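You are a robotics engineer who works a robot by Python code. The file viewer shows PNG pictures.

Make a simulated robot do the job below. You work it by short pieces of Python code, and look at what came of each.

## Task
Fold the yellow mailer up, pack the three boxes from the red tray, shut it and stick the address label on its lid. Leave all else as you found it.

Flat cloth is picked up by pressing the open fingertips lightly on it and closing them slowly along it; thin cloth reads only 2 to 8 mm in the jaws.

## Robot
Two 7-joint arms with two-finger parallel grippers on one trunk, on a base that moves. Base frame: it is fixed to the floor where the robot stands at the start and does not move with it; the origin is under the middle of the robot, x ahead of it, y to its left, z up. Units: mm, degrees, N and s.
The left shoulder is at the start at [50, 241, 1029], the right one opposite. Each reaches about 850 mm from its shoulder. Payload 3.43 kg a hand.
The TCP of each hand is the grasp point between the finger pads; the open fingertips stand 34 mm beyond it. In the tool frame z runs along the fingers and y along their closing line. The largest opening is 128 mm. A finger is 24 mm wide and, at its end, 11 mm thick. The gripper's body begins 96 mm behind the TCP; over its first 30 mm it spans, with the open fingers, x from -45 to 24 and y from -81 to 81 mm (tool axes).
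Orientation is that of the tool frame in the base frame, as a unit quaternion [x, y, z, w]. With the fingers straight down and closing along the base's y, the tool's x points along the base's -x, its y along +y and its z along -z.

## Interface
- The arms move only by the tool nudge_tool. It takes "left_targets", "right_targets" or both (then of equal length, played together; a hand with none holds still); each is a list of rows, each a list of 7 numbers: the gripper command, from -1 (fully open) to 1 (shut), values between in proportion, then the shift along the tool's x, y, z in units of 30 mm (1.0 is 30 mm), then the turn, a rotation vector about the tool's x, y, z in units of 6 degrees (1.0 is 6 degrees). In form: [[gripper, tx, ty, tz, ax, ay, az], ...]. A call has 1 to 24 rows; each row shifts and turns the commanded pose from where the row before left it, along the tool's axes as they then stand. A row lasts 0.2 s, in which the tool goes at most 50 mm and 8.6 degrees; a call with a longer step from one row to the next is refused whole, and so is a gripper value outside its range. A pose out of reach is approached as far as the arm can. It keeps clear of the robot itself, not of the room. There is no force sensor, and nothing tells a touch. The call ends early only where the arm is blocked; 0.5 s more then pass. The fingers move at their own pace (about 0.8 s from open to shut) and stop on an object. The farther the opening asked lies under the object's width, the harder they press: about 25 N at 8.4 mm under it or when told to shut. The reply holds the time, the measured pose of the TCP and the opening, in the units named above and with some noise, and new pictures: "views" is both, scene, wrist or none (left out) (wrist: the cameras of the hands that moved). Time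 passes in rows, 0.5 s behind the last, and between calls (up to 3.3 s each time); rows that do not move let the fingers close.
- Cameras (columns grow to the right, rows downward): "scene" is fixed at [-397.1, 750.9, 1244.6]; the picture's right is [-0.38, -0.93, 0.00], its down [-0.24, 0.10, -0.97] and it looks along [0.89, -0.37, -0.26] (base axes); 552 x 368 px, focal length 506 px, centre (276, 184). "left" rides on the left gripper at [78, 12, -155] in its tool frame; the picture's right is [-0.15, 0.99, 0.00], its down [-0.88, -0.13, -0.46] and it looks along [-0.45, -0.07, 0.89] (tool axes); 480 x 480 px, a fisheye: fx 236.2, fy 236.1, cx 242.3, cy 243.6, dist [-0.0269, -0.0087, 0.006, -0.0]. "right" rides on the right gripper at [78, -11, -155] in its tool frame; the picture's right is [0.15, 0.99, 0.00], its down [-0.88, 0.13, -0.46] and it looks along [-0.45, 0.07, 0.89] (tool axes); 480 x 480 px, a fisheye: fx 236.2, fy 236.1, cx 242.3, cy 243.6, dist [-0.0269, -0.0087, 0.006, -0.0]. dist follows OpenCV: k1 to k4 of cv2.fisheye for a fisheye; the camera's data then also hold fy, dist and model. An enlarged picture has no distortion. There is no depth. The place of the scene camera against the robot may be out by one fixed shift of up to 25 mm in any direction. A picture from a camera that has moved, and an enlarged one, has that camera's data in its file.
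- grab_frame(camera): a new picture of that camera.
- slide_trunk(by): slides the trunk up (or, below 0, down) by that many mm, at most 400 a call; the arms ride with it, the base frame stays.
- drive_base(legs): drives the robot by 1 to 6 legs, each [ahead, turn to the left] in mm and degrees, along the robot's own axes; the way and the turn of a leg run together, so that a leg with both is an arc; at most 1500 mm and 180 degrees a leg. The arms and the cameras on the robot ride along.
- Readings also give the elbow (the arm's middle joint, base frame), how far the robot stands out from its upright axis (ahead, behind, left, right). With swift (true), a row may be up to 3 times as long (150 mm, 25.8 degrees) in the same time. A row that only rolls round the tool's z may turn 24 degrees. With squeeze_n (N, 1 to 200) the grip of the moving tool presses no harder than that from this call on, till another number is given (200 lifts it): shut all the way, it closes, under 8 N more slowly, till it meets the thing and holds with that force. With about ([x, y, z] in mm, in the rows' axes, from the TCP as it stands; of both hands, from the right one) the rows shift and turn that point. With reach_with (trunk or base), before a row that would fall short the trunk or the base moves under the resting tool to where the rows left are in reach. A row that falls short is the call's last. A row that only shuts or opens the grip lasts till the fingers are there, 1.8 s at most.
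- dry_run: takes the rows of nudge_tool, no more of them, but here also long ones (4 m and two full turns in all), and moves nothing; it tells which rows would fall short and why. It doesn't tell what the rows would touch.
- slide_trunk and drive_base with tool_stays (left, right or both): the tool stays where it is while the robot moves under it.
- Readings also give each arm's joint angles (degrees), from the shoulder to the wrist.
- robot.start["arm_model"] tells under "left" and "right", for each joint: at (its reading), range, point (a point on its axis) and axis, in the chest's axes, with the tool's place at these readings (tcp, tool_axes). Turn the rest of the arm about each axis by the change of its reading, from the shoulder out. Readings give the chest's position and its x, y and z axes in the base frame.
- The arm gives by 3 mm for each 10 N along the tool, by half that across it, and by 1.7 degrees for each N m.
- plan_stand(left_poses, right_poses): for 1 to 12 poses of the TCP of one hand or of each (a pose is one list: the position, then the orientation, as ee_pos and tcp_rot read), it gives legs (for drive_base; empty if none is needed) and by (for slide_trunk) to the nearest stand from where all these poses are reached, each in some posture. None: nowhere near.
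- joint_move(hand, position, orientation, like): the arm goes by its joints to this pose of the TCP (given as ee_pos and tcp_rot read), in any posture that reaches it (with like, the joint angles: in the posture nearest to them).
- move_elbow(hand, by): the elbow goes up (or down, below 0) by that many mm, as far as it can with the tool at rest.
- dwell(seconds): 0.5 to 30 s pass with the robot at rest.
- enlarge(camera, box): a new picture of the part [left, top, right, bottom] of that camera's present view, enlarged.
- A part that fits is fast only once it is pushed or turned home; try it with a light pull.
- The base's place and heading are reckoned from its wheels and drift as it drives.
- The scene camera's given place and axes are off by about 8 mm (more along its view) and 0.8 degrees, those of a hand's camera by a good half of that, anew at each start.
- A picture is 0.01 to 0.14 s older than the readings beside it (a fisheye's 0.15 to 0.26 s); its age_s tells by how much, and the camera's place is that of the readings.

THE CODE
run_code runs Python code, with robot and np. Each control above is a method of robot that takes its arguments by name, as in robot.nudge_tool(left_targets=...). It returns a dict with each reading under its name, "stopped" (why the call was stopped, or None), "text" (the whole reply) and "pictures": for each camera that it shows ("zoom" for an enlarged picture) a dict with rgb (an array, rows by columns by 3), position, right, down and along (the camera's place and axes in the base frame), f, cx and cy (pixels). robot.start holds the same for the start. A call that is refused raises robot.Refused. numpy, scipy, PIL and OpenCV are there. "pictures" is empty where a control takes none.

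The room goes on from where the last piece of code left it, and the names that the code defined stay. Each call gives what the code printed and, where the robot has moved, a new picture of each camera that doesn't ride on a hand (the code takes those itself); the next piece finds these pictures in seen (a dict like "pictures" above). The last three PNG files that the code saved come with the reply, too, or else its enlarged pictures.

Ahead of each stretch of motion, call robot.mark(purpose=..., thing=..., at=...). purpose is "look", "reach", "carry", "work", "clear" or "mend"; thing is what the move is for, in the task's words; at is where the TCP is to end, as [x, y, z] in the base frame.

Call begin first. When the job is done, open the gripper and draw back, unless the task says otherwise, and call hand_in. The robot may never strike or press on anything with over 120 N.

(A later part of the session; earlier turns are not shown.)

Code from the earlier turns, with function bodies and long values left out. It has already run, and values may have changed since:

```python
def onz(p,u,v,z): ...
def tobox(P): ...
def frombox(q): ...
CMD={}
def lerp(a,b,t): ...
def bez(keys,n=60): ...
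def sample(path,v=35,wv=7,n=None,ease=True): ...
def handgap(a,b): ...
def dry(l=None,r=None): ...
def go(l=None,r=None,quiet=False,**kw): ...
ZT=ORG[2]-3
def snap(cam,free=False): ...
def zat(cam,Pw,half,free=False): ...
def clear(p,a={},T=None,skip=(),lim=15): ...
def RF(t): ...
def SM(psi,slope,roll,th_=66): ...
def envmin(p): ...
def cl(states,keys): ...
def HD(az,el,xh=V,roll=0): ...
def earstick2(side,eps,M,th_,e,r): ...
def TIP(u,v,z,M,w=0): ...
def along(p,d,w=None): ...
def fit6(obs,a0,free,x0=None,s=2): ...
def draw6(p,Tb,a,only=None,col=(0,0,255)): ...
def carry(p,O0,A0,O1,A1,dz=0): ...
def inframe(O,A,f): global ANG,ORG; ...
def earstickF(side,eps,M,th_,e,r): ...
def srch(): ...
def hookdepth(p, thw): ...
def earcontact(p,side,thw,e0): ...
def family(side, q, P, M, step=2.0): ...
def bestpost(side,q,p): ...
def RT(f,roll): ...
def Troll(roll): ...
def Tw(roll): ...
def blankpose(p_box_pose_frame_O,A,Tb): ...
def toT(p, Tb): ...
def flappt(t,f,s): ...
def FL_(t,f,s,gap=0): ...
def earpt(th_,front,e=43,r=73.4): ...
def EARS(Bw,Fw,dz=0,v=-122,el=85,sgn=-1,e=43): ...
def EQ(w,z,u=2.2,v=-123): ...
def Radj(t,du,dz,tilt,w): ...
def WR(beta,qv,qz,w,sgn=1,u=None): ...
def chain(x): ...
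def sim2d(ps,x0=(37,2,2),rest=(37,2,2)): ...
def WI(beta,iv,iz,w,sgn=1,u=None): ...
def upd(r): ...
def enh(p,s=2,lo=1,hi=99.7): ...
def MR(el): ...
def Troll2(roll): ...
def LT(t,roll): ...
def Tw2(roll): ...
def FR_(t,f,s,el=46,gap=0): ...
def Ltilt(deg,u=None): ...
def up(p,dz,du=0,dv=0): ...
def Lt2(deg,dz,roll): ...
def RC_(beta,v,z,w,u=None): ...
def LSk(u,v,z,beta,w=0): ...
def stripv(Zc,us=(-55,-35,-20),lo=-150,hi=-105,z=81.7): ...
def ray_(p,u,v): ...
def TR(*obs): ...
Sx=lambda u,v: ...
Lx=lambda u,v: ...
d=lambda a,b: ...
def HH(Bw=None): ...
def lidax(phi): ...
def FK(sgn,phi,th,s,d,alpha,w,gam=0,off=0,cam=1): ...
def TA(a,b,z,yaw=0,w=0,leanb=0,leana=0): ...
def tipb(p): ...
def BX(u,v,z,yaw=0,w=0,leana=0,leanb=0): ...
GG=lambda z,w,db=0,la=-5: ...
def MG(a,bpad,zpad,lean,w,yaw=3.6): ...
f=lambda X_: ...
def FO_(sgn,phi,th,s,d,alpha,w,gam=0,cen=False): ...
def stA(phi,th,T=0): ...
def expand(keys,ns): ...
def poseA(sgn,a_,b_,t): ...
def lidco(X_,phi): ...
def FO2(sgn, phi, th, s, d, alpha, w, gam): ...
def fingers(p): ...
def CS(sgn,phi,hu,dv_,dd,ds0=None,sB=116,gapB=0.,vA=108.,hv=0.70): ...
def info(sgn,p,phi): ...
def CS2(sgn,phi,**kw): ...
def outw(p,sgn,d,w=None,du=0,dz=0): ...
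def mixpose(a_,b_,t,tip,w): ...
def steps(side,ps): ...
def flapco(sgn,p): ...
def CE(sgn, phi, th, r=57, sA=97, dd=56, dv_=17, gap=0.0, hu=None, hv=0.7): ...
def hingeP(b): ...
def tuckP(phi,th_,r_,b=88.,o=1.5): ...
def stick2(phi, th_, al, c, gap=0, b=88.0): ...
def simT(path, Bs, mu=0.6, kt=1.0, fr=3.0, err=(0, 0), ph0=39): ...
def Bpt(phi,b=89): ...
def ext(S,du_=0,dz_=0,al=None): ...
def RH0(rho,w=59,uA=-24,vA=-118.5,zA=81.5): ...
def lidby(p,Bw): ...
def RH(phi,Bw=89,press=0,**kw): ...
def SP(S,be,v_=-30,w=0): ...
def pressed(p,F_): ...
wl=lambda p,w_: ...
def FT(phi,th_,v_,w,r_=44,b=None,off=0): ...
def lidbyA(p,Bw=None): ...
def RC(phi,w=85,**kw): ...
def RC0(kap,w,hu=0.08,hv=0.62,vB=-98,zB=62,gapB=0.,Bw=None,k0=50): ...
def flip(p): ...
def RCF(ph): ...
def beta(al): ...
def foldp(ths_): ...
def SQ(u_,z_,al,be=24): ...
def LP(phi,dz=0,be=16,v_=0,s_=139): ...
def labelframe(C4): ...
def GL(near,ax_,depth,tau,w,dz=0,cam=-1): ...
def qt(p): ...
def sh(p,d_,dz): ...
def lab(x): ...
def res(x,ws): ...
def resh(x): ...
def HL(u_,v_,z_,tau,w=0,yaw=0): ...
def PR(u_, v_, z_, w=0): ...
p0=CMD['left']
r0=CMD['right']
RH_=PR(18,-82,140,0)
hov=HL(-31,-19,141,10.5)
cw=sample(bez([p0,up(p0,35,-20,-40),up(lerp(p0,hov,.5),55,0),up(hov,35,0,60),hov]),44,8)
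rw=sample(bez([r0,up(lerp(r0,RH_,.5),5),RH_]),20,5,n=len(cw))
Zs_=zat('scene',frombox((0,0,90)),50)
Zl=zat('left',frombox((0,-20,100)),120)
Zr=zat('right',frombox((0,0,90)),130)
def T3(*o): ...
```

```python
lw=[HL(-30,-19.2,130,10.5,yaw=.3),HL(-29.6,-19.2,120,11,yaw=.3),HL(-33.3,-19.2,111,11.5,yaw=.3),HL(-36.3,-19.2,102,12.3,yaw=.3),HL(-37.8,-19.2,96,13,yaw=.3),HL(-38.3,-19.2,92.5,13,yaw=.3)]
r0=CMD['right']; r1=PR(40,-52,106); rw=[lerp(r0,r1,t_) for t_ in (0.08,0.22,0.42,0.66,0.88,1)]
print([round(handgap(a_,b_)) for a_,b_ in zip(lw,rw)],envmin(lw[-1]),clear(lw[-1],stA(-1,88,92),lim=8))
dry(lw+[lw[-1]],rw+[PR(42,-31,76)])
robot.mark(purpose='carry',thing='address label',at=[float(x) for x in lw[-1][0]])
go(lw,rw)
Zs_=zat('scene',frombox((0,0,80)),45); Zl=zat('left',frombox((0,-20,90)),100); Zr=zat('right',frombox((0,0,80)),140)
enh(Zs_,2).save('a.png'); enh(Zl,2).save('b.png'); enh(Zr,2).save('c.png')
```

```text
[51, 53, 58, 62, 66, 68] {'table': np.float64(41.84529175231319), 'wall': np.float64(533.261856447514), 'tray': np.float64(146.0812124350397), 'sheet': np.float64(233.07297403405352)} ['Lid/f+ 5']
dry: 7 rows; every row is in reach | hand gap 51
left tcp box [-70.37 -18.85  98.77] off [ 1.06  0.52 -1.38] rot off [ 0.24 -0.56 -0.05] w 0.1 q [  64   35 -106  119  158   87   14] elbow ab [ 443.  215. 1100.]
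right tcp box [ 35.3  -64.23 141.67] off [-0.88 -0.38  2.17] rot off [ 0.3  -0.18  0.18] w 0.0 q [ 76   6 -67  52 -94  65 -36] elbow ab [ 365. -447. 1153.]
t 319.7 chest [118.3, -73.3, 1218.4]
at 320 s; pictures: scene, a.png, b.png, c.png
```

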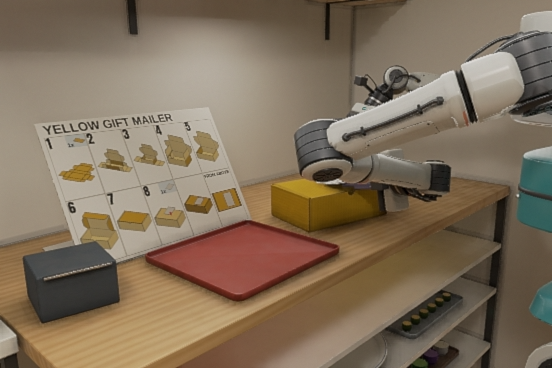

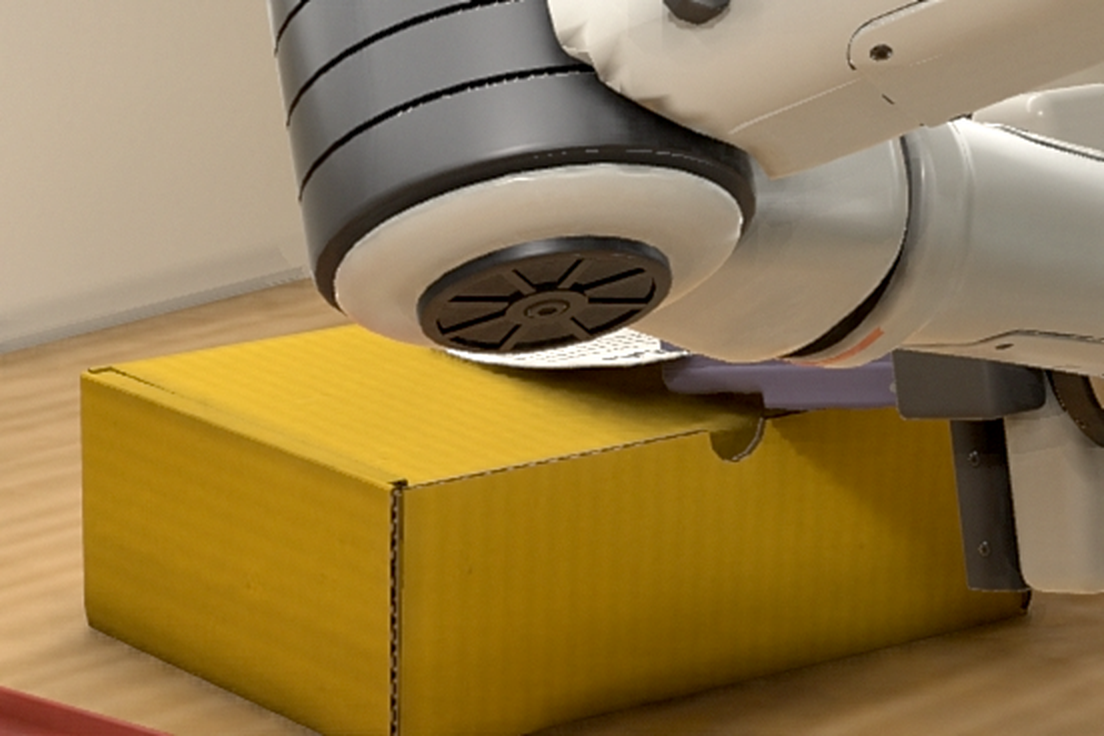

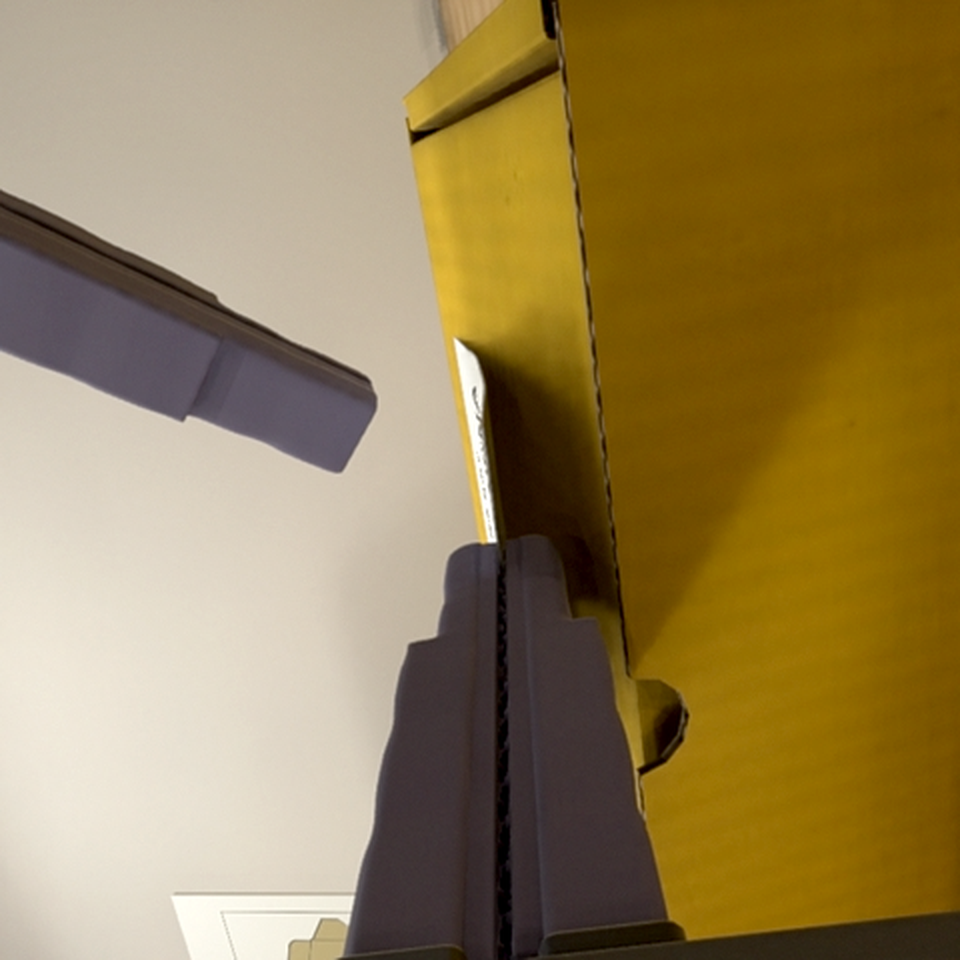

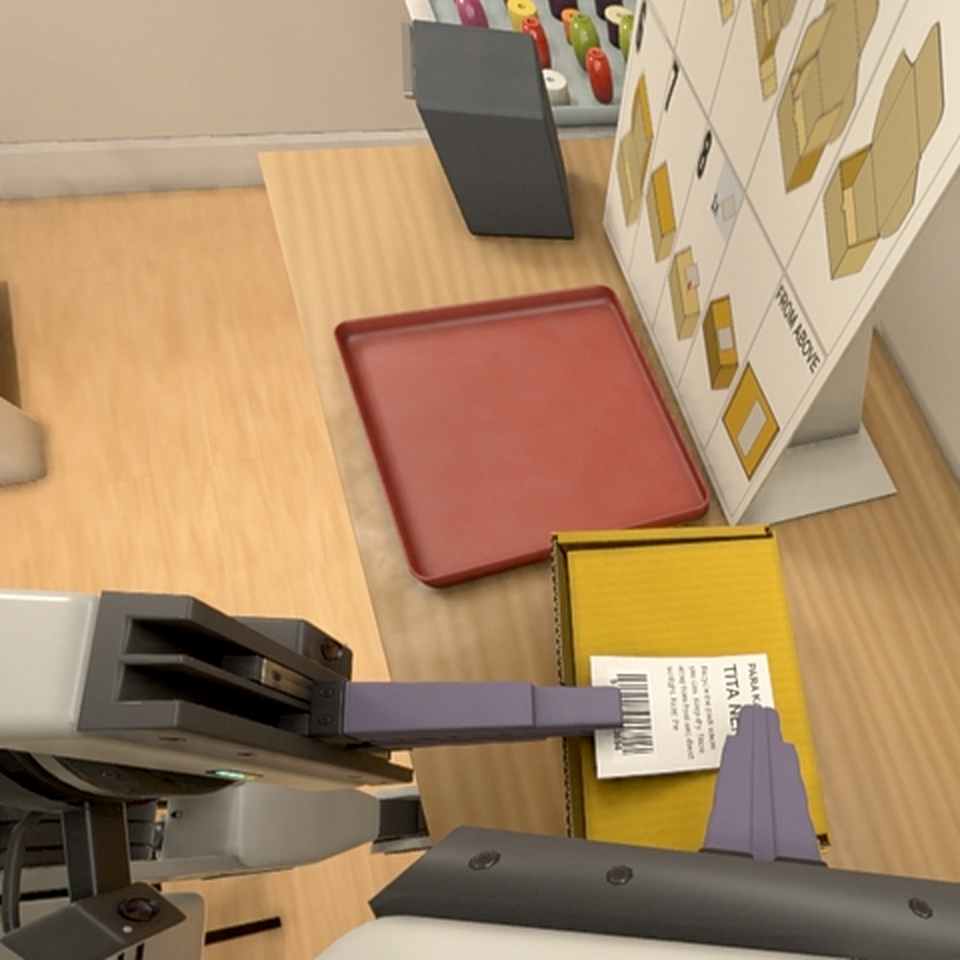

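```python
for nm,uv,z_ in (('far left',(766,654),81),('near left',(591,657),95),('near right',(598,779),95),('FL',(553,532),81.5),('BL',(774,527),81.5),('BR',(829,845),81.5)): print(nm,np.round(tobox(onz(Zr,uv[0]/2,uv[1]/2,ZT+z_)),1))
fl=tobox(onz(Zr,383,327,ZT+81)); assert abs(fl[0]-58.7)<5 and abs(fl[1]-16)<5
l0=CMD['left']
rw=[PR(41,-41,96),PR(42,-33,86),PR(42,-31,80),PR(42,-30.5,76.2),PR(42,-30.5,76.2),PR(42,-30.5,76.2),PR(42,-30.5,76.2)]
lw=[l0]*4+[HL(-38.3,-19.2,93.5,13,10,.3),HL(-38.3,-19.2,96,13,11,.3),HL(-39,-19.2,98,13,12,.3)]
robot.mark(purpose='work',thing='address label',at=[float(x) for x in rw[-1][0]])
go(lw,rw)
Zl=zat('left',frombox((0,-20,90)),100); Zr=zat('right',frombox((0,-10,80)),110)
enh(Zl,2).save('b.png'); enh(Zr,2).save('c.png')
```

```text
far left [59.3 18.  81. ]
near left [-53.2  17.9  95. ]
near right [-53.4 -58.5  95. ]
FL [-77.2 120.4  81.5]
BL [ 80.1 120.   81.5]
BR [  81.1 -116.6   81.5]
left tcp box [-71.51 -20.45 106.47] off [ 0.61 -1.08  0.82] rot off [0.33 0.02 0.18] w 12.3 q [  65   35 -105  119  159   88   13] elbow ab [ 442.  217. 1100.]
right tcp box [ 37.12 -42.25 115.57] off [-1.06  0.1   5.87] rot off [ 0.29 -0.23  0.34] w 0.0 q [ 75   2 -68  47 -94  62 -38] elbow ab [ 365. -420. 1140.]
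t 322.0 chest [117.9, -74.3, 1217.5]
at 322 s; pictures: scene, b.png, c.png
```

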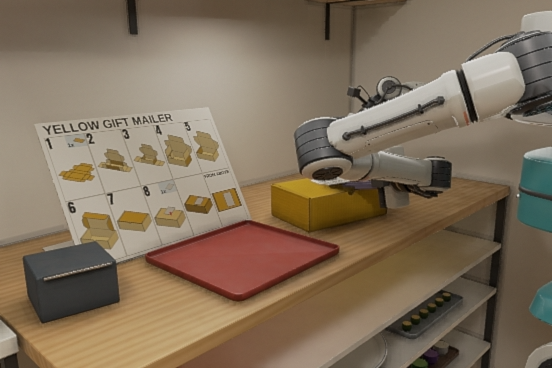

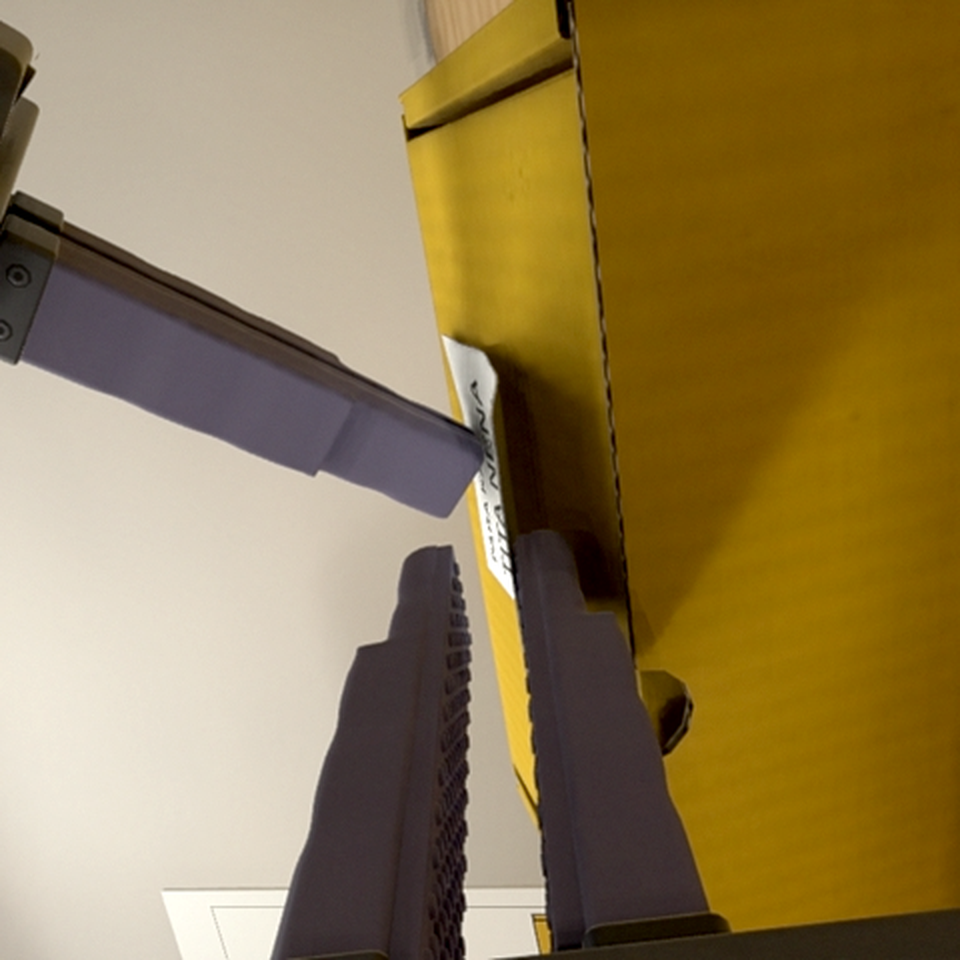

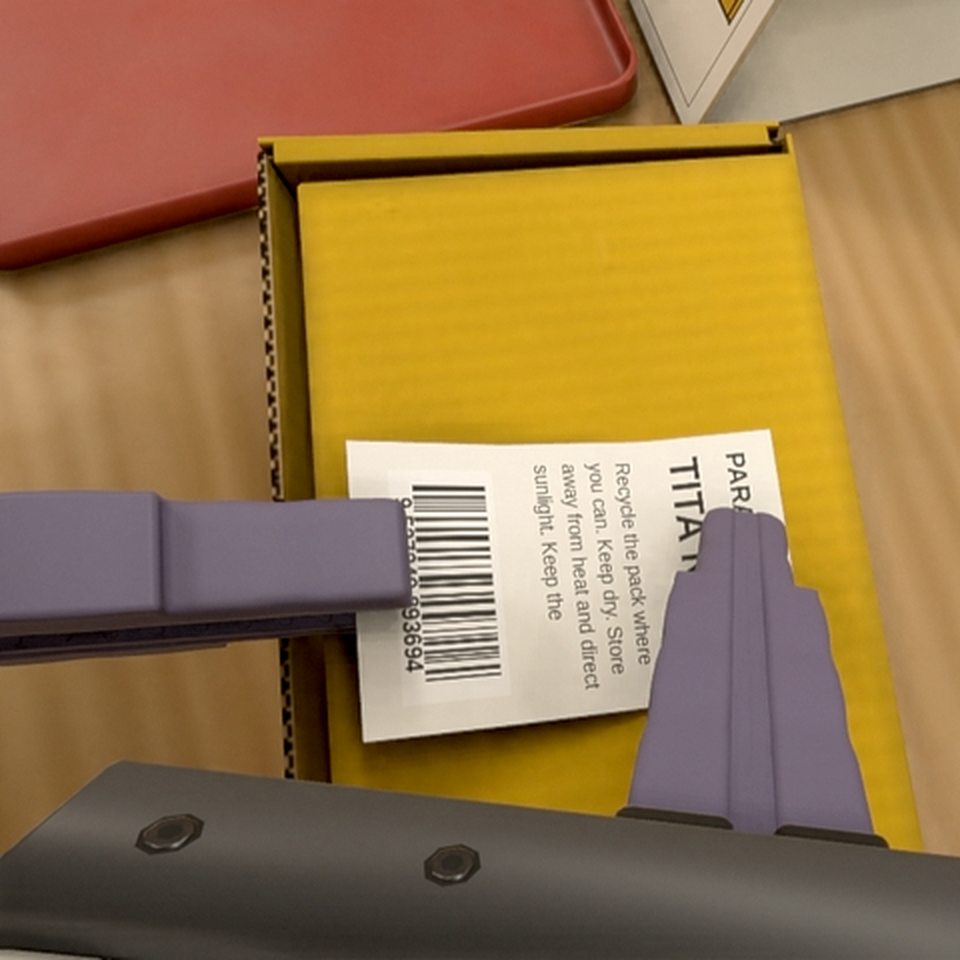

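```python
lw=[HL(-46,-19.2,98,13,13,.3),HL(-58,-19.2,98.5,13,14,.3),HL(-73,-19,100,13,18,.3),HL(-89,-14,108,14,28,.3),HL(-101,2,123,16,40,.3),HL(-108,24,141,18,50,.3),HL(-110,40,152,19,56,.3)]
dry(lw,None)
robot.mark(purpose='clear',thing='address label',at=[float(x) for x in lw[-1][0]])
go(lw,None)
Zl=zat('left',frombox((0,-20,85)),70); Zr=zat('right',frombox((0,-10,80)),110)
enh(Zl,2).save('b.png'); enh(Zr,2).save('c.png')
```

```text
dry: 7 rows; every row is in reach | hand gap 62
left tcp box [-142.76   39.15  162.47] off [-0.61 -0.68 -0.6 ] rot off [ 0.33 -0.16  0.02] w 56.8 q [ 47  52 -80 143 164  88  -7] elbow ab [ 377.  300. 1082.]
right tcp box [ 37.01 -41.82 115.57] off [-1.18  0.53  5.87] rot off [ 0.3  -0.18  0.18] w 0.0 q [ 75   2 -68  46 -94  62 -39] elbow ab [ 367. -420. 1146.]
t 323.9 chest [117.3, -74.5, 1218.6]
at 324 s; pictures: scene, b.png, c.png
```

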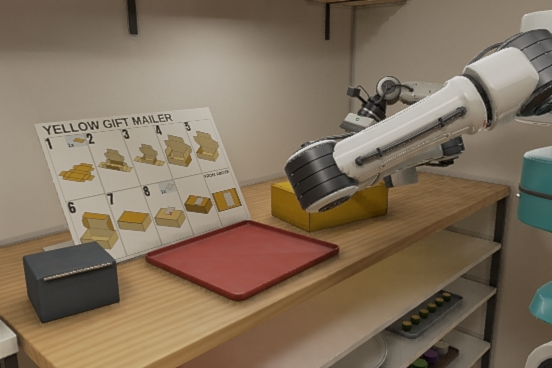

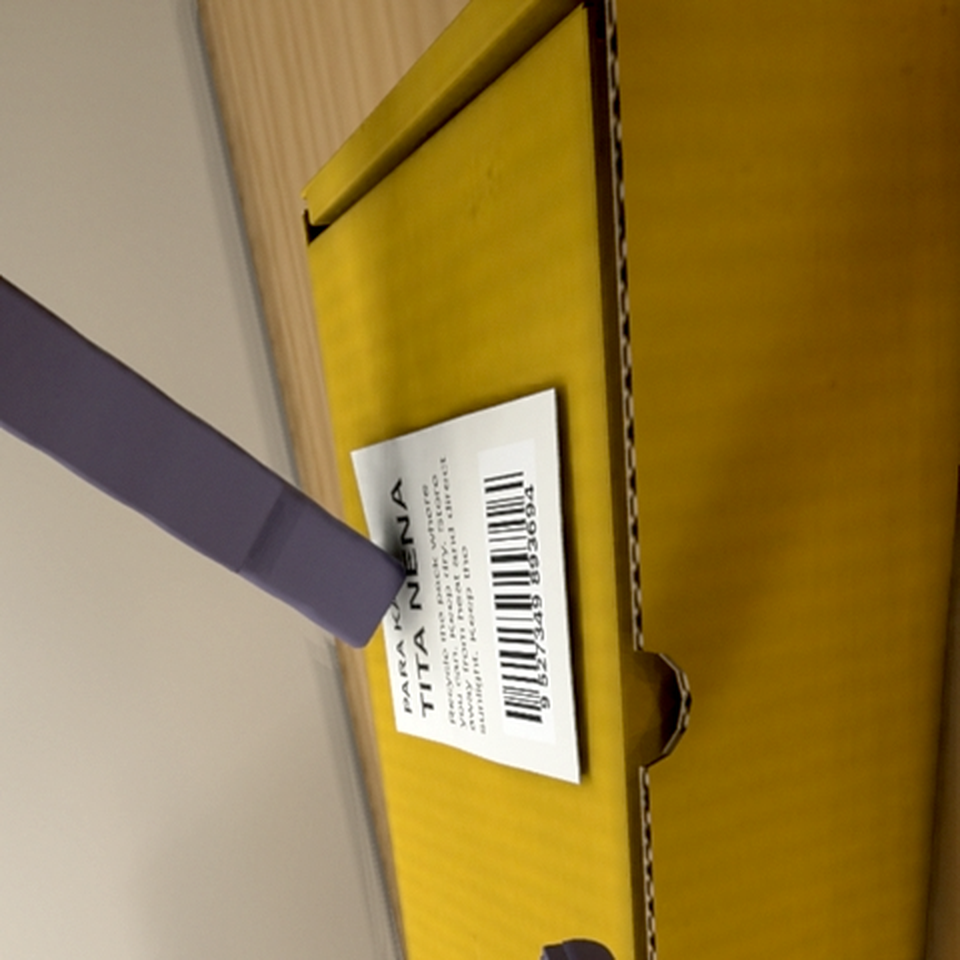

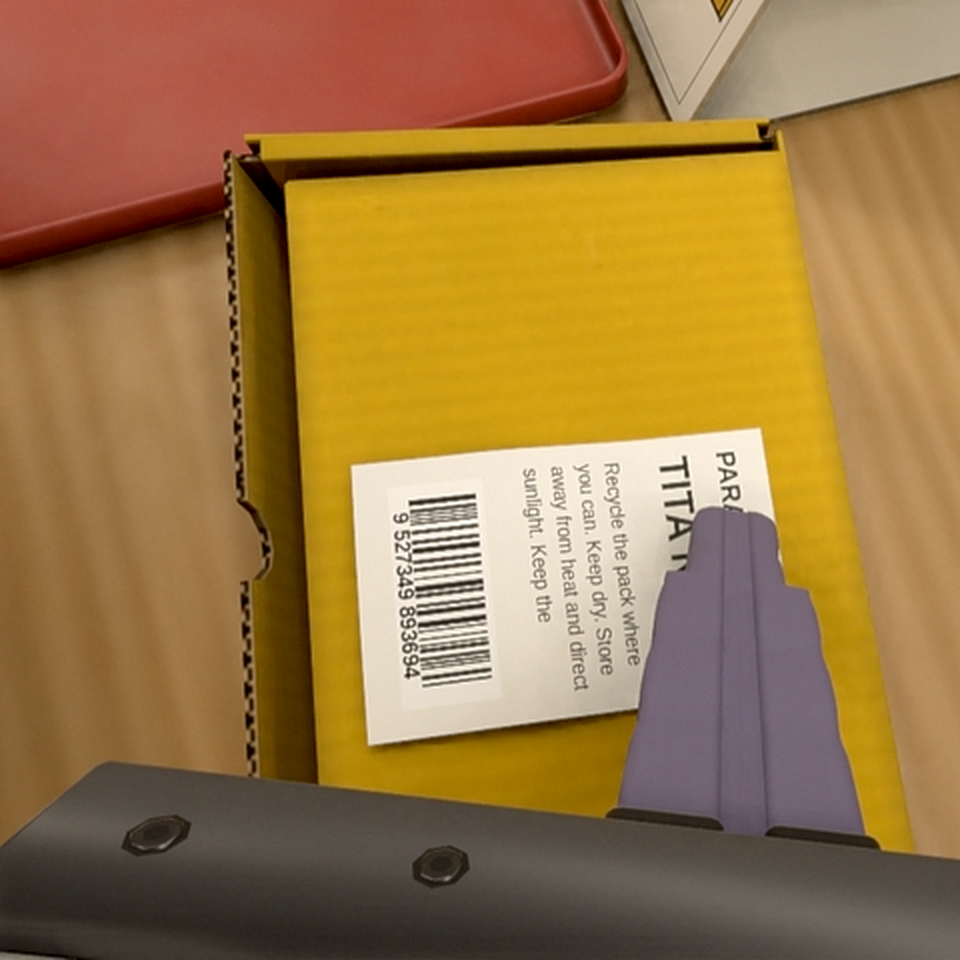

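```python
Za=zat('left',frombox((-80,-118,45)),55); Zb=zat('right',frombox((-76,115,80)),30); Zc=zat('scene',frombox((-70,100,45)),30)
enh(Za,2).save('a.png'); enh(Zb,2).save('b.png'); enh(Zc,2).save('c.png')
for nm,uv,z_ in (('front wall top left',(227,152),79.5),('side wall front',(246,136),81.5),('lid front left',(286,182),78.5),('front wall top mid',(243,585),79.5),('lid front',(308,585),78.5),('near left',(351,465),80),('near right',(369,745),80),('far left',(761,428),81),('BL',(768,120),81.5)): print(nm,np.round(tobox(onz(Zr,uv[0]/2,uv[1]/2,ZT+z_)),1))
```

```text
front wall top left [-86.9 116.1  79.5]
side wall front [-80.7 119.4  81.5]
lid front left [-71.5 106.4  78.5]
front wall top mid [-85.5 -14.3  79.5]
lid front [-70.  -15.8  78.5]
near left [-57.1  16.3  80. ]
near right [-56.3 -59.9  80. ]
far left [57.3 17.  81. ]
BL [ 74.8 121.   81.5]
at 324 s; pictures: a.png, b.png, c.png
```

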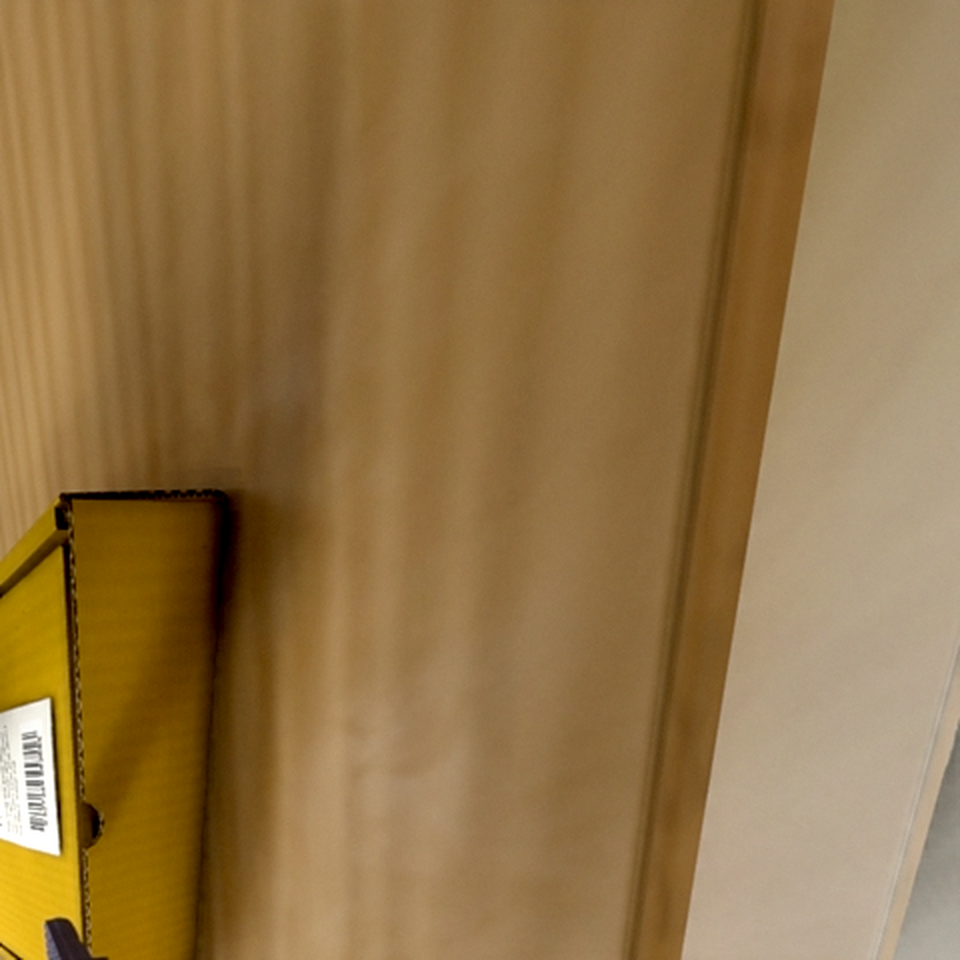

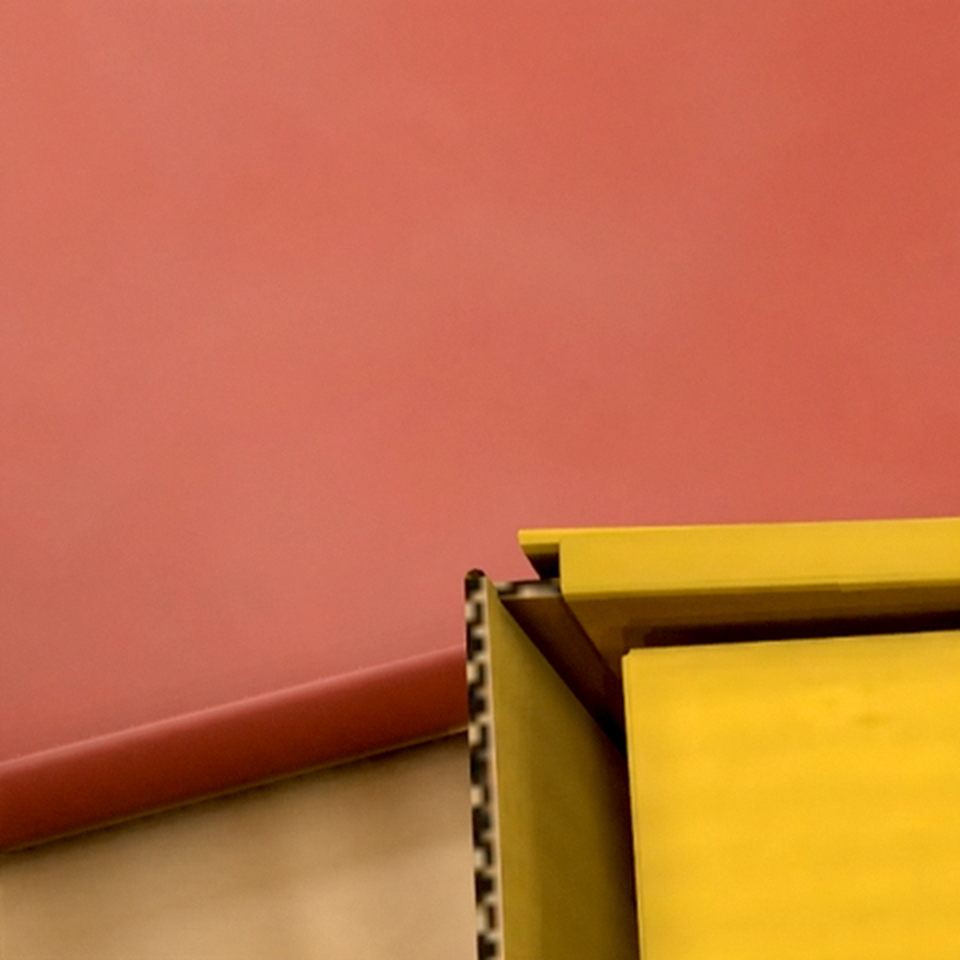

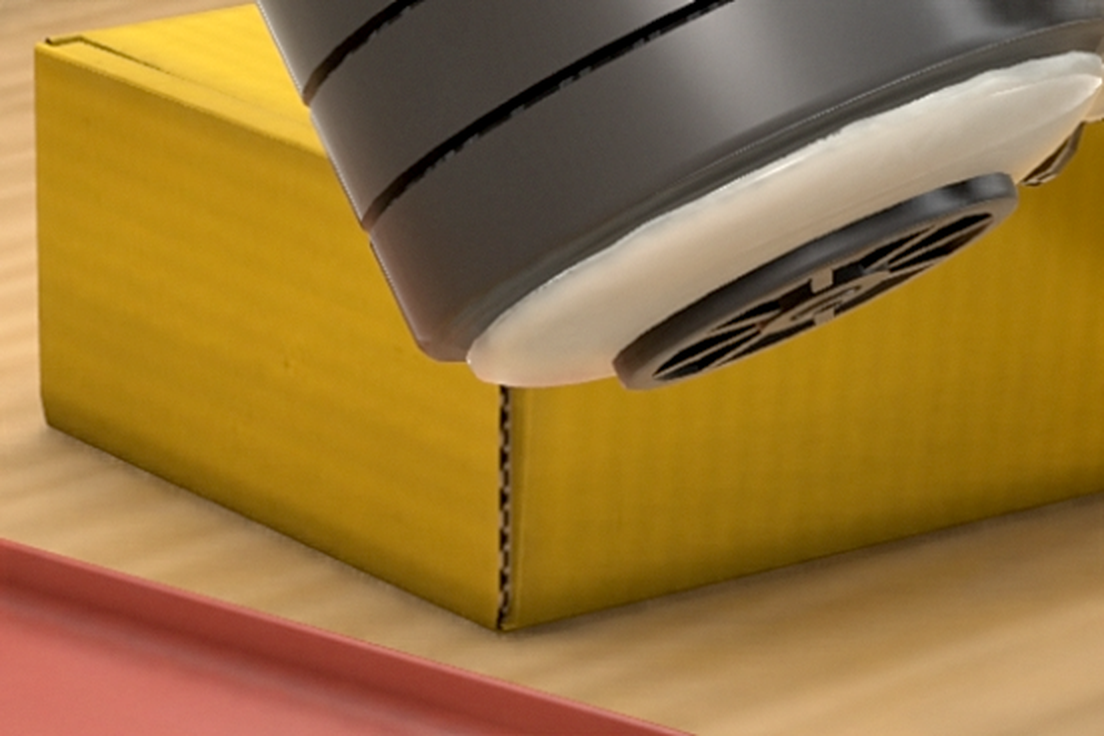

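```python
def SW(w_): return PR(42-0.483*w_,-30.5+0.13*w_,76.0-0.0095*w_,w_)
rw=[SW(w_) for w_ in (10,25,41,57,72,84,86)]
print([np.round(fingers(rw[-1])[sg][[0,5]],1).tolist() for sg in (1,-1)],[round(handgap(CMD['left'],p)) for p in rw])
robot.mark(purpose='work',thing='address label',at=[float(x) for x in rw[-1][0]])
go(None,rw)
Zl=zat('left',frombox((0,-20,85)),70); Zr=zat('right',frombox((0,-10,80)),110)
enh(Zl,2).save('b.png'); enh(Zr,2).save('c.png')
for v_ in (-30,25,45): print(v_,[round(handgap(HL(u_,v_,97,19,56,.3),CMD['right'])) for u_ in (-90,-66)])
```

```text
[[[41.9, -30.6, 76.5], [46.1, -14.2, 89.9]], [[-41.1, -8.3, 74.9], [-37.0, 8.1, 88.3]]] [96, 91, 87, 83, 80, 73, 71]
left tcp box [-142.17   40.05  161.97] off [-0.02  0.22 -1.1 ] rot off [ 0.24 -0.16  0.15] w 56.8 q [ 47  52 -80 143 164  88  -6] elbow ab [ 379.  302. 1083.]
right tcp box [ -3.65 -30.48 113.67] off [-0.29  0.68  4.99] rot off [ 0.05 -0.46  0.15] w 88.5 q [ 72   7 -71  62 -98  61 -27] elbow ab [ 358. -446. 1132.]
t 326.2 chest [117.1, -74.5, 1218.5]
-30 [9, 2]
25 [33, 22]
45 [49, 39]
at 326 s; pictures: scene, b.png, c.png
```

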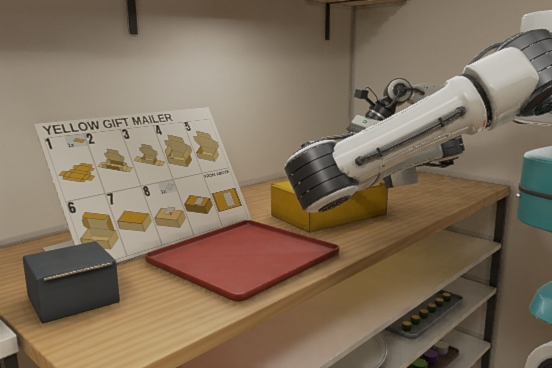

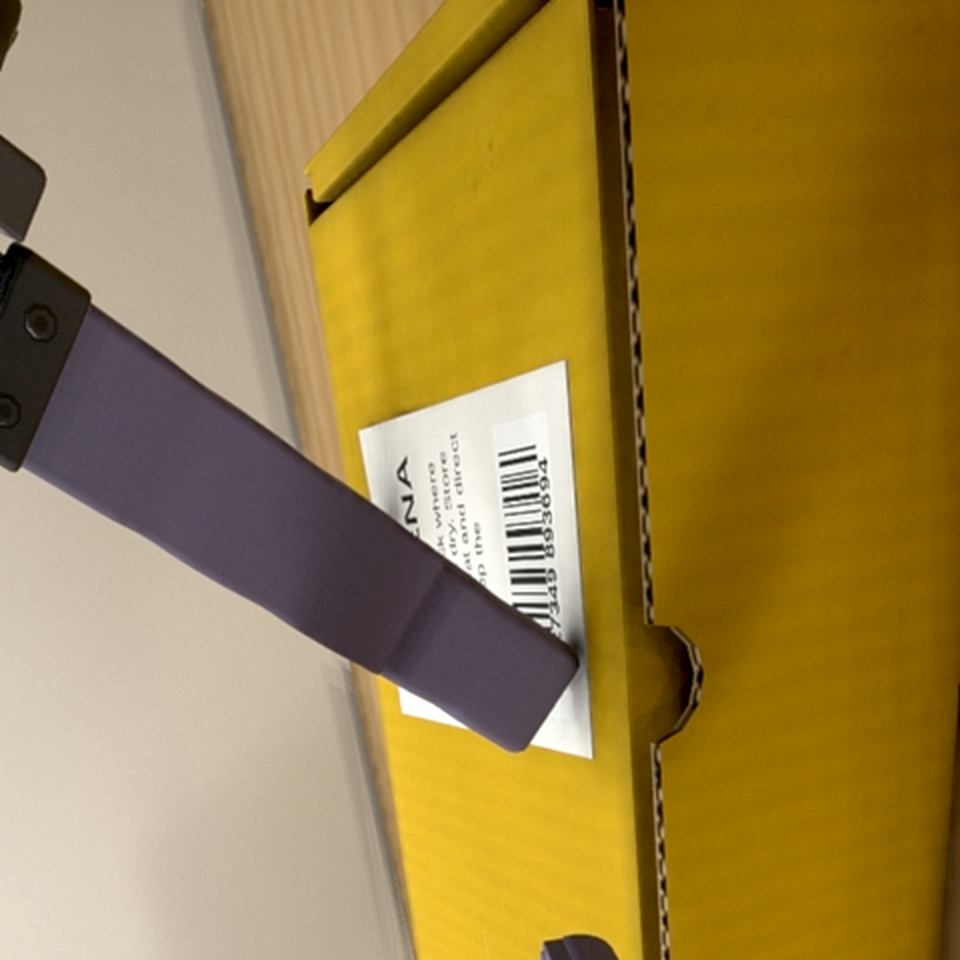

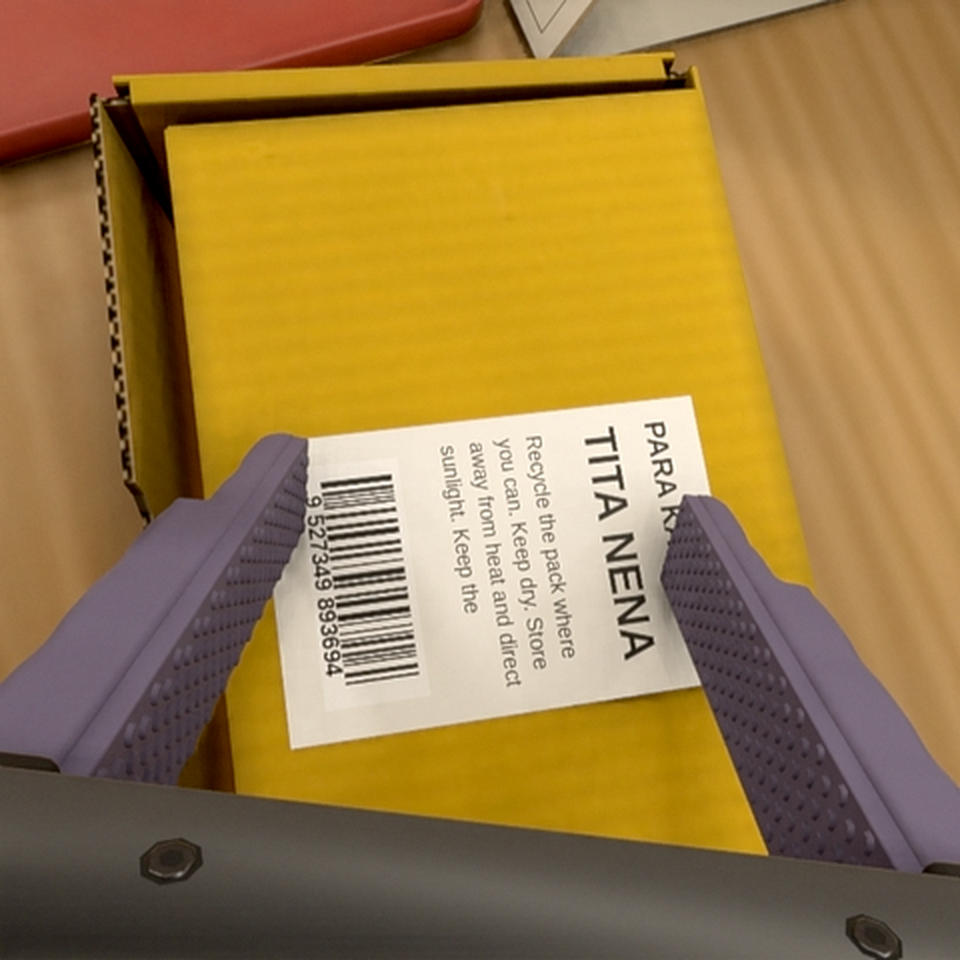

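```python
for nm,uv,z_ in (('front wall top left',(92,96),79.5),('side wall front',(113,78),81.5),('lid front left',(165,126),78.5),('front wall top mid',(122,470),79.5),('lid front',(202,470),78.5),('near right',(291,748),79.5),('far left',(691,396),81),('side wall back',(672,54),81.5),('back wall',(697,68),80)): print(nm,np.round(tobox(onz(Zr,uv[0]/2,uv[1]/2,ZT+z_)),1))
for v_ in (-28,28): print(v_,[round(handgap(HL(u_,v_,63,22,0,.3),CMD['right'])) for u_ in (-100,-76)],round(envmin(HL(-76,v_,63,22,0,.3))['table']))
p0=CMD['left']
for v_ in (-28,28):
    e0=HL(-97,v_,63,22,0,.3); lw=sample(bez([p0,HL(-114,0.5*(40+v_),110,20,20,.3),HL(-112,v_,68,22,0,.3),e0]),24,6)+[HL(u_,v_,63,22,0,.3) for u_ in (-89,-82,-77)]
    print([round(handgap(p,CMD['right'])) for p in lw]); dry(lw,None)
```

```text
front wall top left [-89.3 115.9  79.5]
side wall front [-83.1 119.5  81.5]
lid front left [-71.4 107.   78.5]
front wall top mid [-87.9  11.1  79.5]
lid front [-69.2   9.6  78.5]
near right [-54.  -61.4  79.5]
far left [60.1 17.  81. ]
side wall back [ 73.9 122.9  81.5]
back wall [ 81.5 119.3  80. ]
-28 [43, 20] 36
28 [49, 27] 36
[65, 51, 43, 40, 41, 45, 40, 33, 26, 21]
dry: 10 rows; every row is in reach | hand gap 21
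[68, 59, 56, 55, 50, 46, 38, 32, 28]
dry: 9 rows; every row is in reach | hand gap 28
at 326 s; pictures: scene
```

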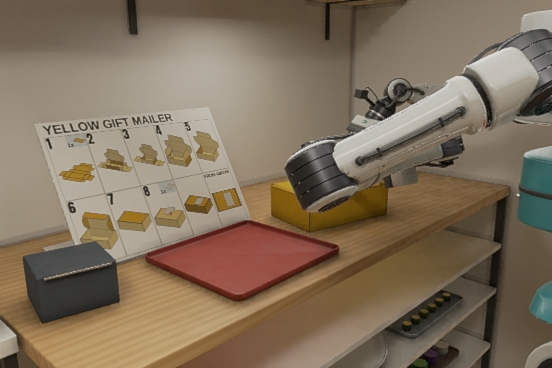

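```python
v_=-27; e0=HL(-98,v_,63,22,0,.5)
lw=sample(bez([p0,HL(-116,0.5*(40+v_),110,20,20,.5),HL(-114,v_,68,22,0,.5),e0]),24,6)+[HL(u_,v_,63,22,0,.5) for u_ in (-91,-85,-80,-76)]
r0=CMD['right']; rw=[up(r0,-min(1.5,0.4*i)) for i in range(len(lw))]
robot.mark(purpose='mend',thing='front wall of the mailer',at=[float(x) for x in lw[-1][0]])
go(lw,rw)
Zl=snap('left'); Zr=zat('right',frombox((0,-10,80)),110)
enh(Zl,2).save('b.png'); enh(Zr,2).save('c.png')
```

```text
left tcp box [-110.29  -27.46   75.47] off [-2.77 -0.19 -0.27] rot off [ 0.2  -0.28  0.29] w 0.1 q [ 43  36 -84 124 158  86  -4] elbow ab [ 391.  227. 1027.]
right tcp box [ -3.98 -30.62 113.37] off [-0.63  0.55  6.19] rot off [ 0.3  -0.52  0.41] w 86.5 q [ 72   7 -71  62 -99  60 -27] elbow ab [ 360. -446. 1128.]
t 328.7 chest [116.1, -73.0, 1217.6]
at 329 s; pictures: scene, b.png, c.png
```

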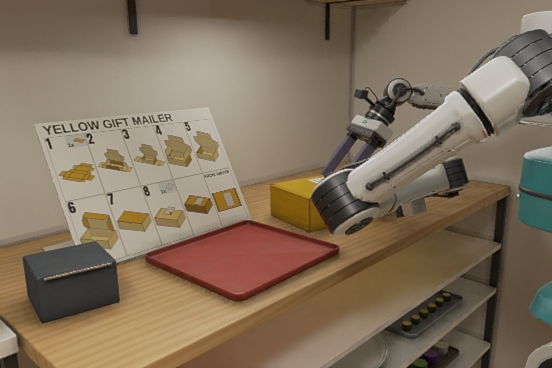

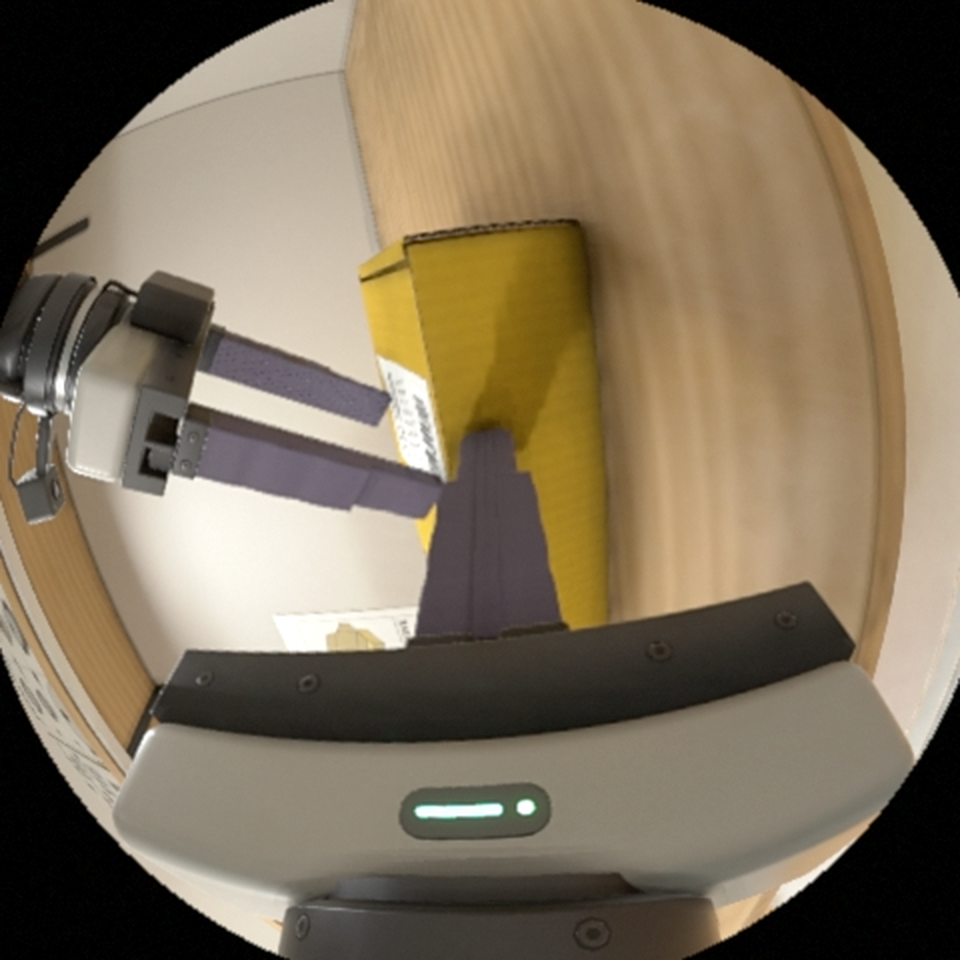

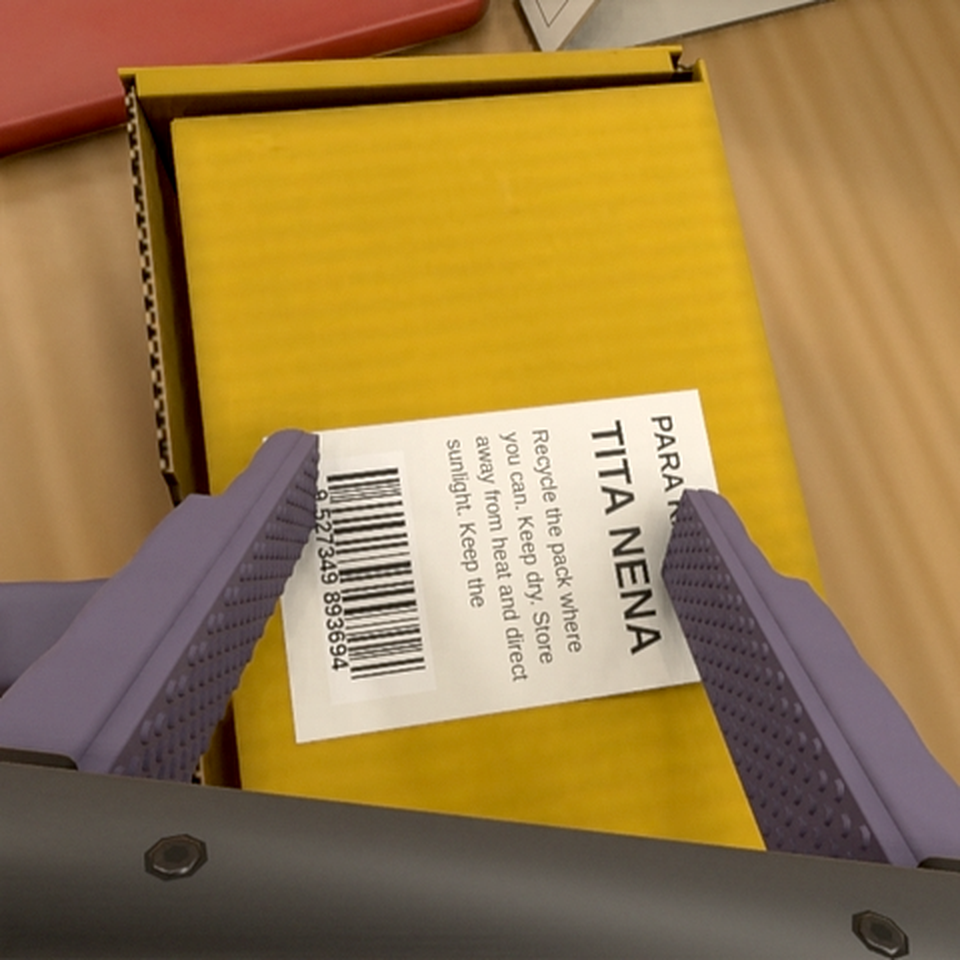

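```python
lw=[HL(u_,v_,62,22,0,.5) for u_ in (-73,-70,-68.5)]
print([round(handgap(p,CMD['right'])) for p in lw])
robot.mark(purpose='mend',thing='walls of the mailer',at=[float(x) for x in lw[-1][0]])
go(lw,None)
Zr=zat('right',frombox((0,-10,80)),110); enh(Zr,2).save('c.png')
```

```text
[17, 15, 14]
left tcp box [-101.92  -27.43   74.77] off [-1.89 -0.16  0.03] rot off [ 0.19 -0.17  0.18] w 0.1 q [ 43  35 -84 122 159  85  -4] elbow ab [ 388.  228. 1027.]
right tcp box [ -4.16 -30.48 113.27] off [-0.8   0.68  6.09] rot off [ 0.3  -0.52  0.41] w 86.2 q [ 72   7 -71  62 -99  60 -27] elbow ab [ 359. -447. 1132.]
t 329.5 chest [116.2, -73.1, 1217.6]
at 330 s; pictures: scene, c.png
```

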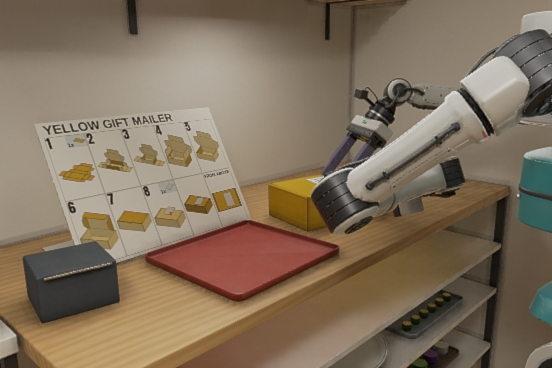

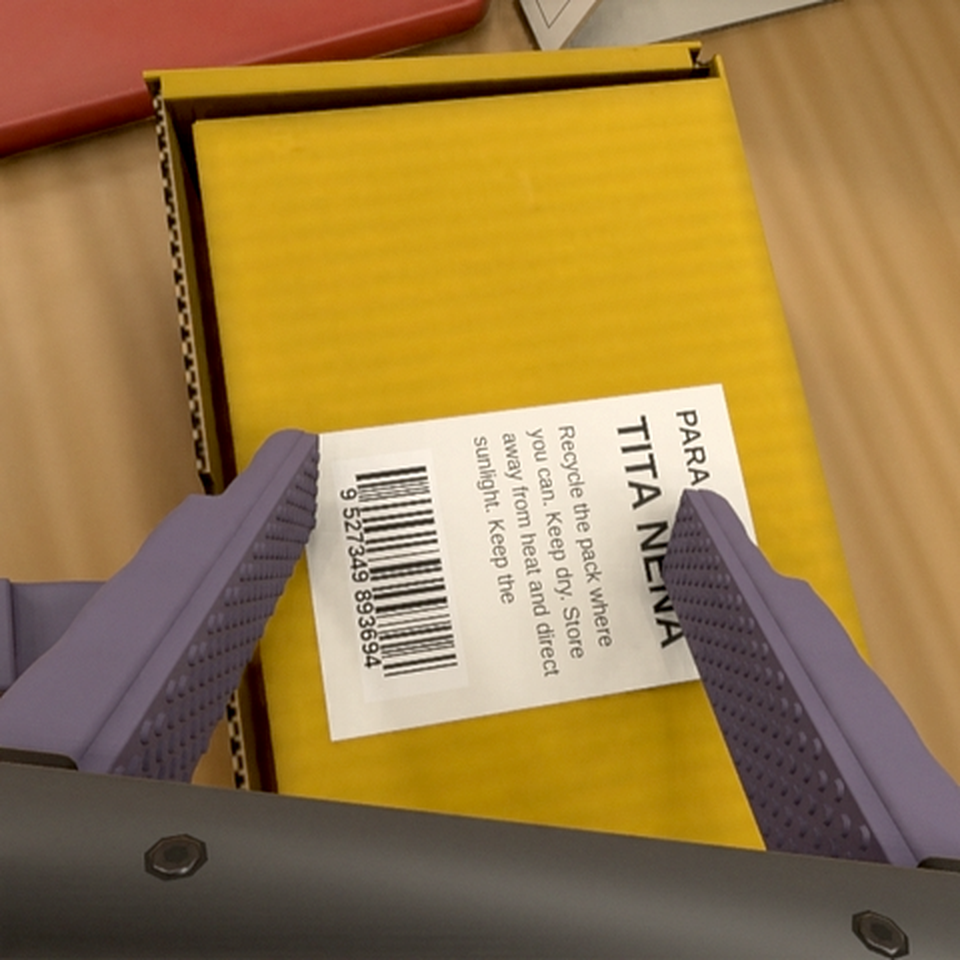

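```python
l0=CMD['left']; r0=CMD['right']
lw=[HL(-74,-27,62,22,0,.5),HL(-86,-27,64,22,0,.5),HL(-101,-26,72,23,6,.5),HL(-114,-23,90,25,24,.5),HL(-121,-20,112,27,48,.5),HL(-124,-17,132,29,70,.5),HL(-125,-15,142,30,80,.5)]
rw=[r0,up(r0,5),up(r0,18,0,-2),up(r0,42,0,-10),up(r0,70,-2,-26),up(r0,94,-4,-44),up(r0,105,-5,-54)]
dry(lw,rw)
robot.mark(purpose='clear',thing='the shut mailer',at=[float(x) for x in rw[-1][0]])
go(lw,rw)
Zl=zat('left',frombox((0,-20,80)),85); Zr=zat('right',frombox((5,0,80)),95); Zs_=zat('scene',frombox((0,0,60)),45)
enh(Zs_,2).save('a.png'); enh(Zl,2).save('b.png'); enh(Zr,2).save('c.png')
```

```text
dry: 7 rows; every row is in reach | hand gap 18
left tcp box [-154.83  -16.67  159.47] off [-0.39 -1.41  0.47] rot off [ 0.3  -0.01 -0.02] w 80.3 q [ 21  22 -49 142 164  99 -43] elbow ab [316. 185. 950.]
right tcp box [ -9.22 -84.97 213.57] off [-0.87  0.2   1.39] rot off [ 0.06 -0.07  0.29] w 85.7 q [ 80  16 -66  72 -93  71 -23] elbow ab [ 351. -495. 1176.]
t 332.1 chest [118.7, -73.5, 1217.6]
at 332 s; pictures: scene, a.png, b.png, c.png
```

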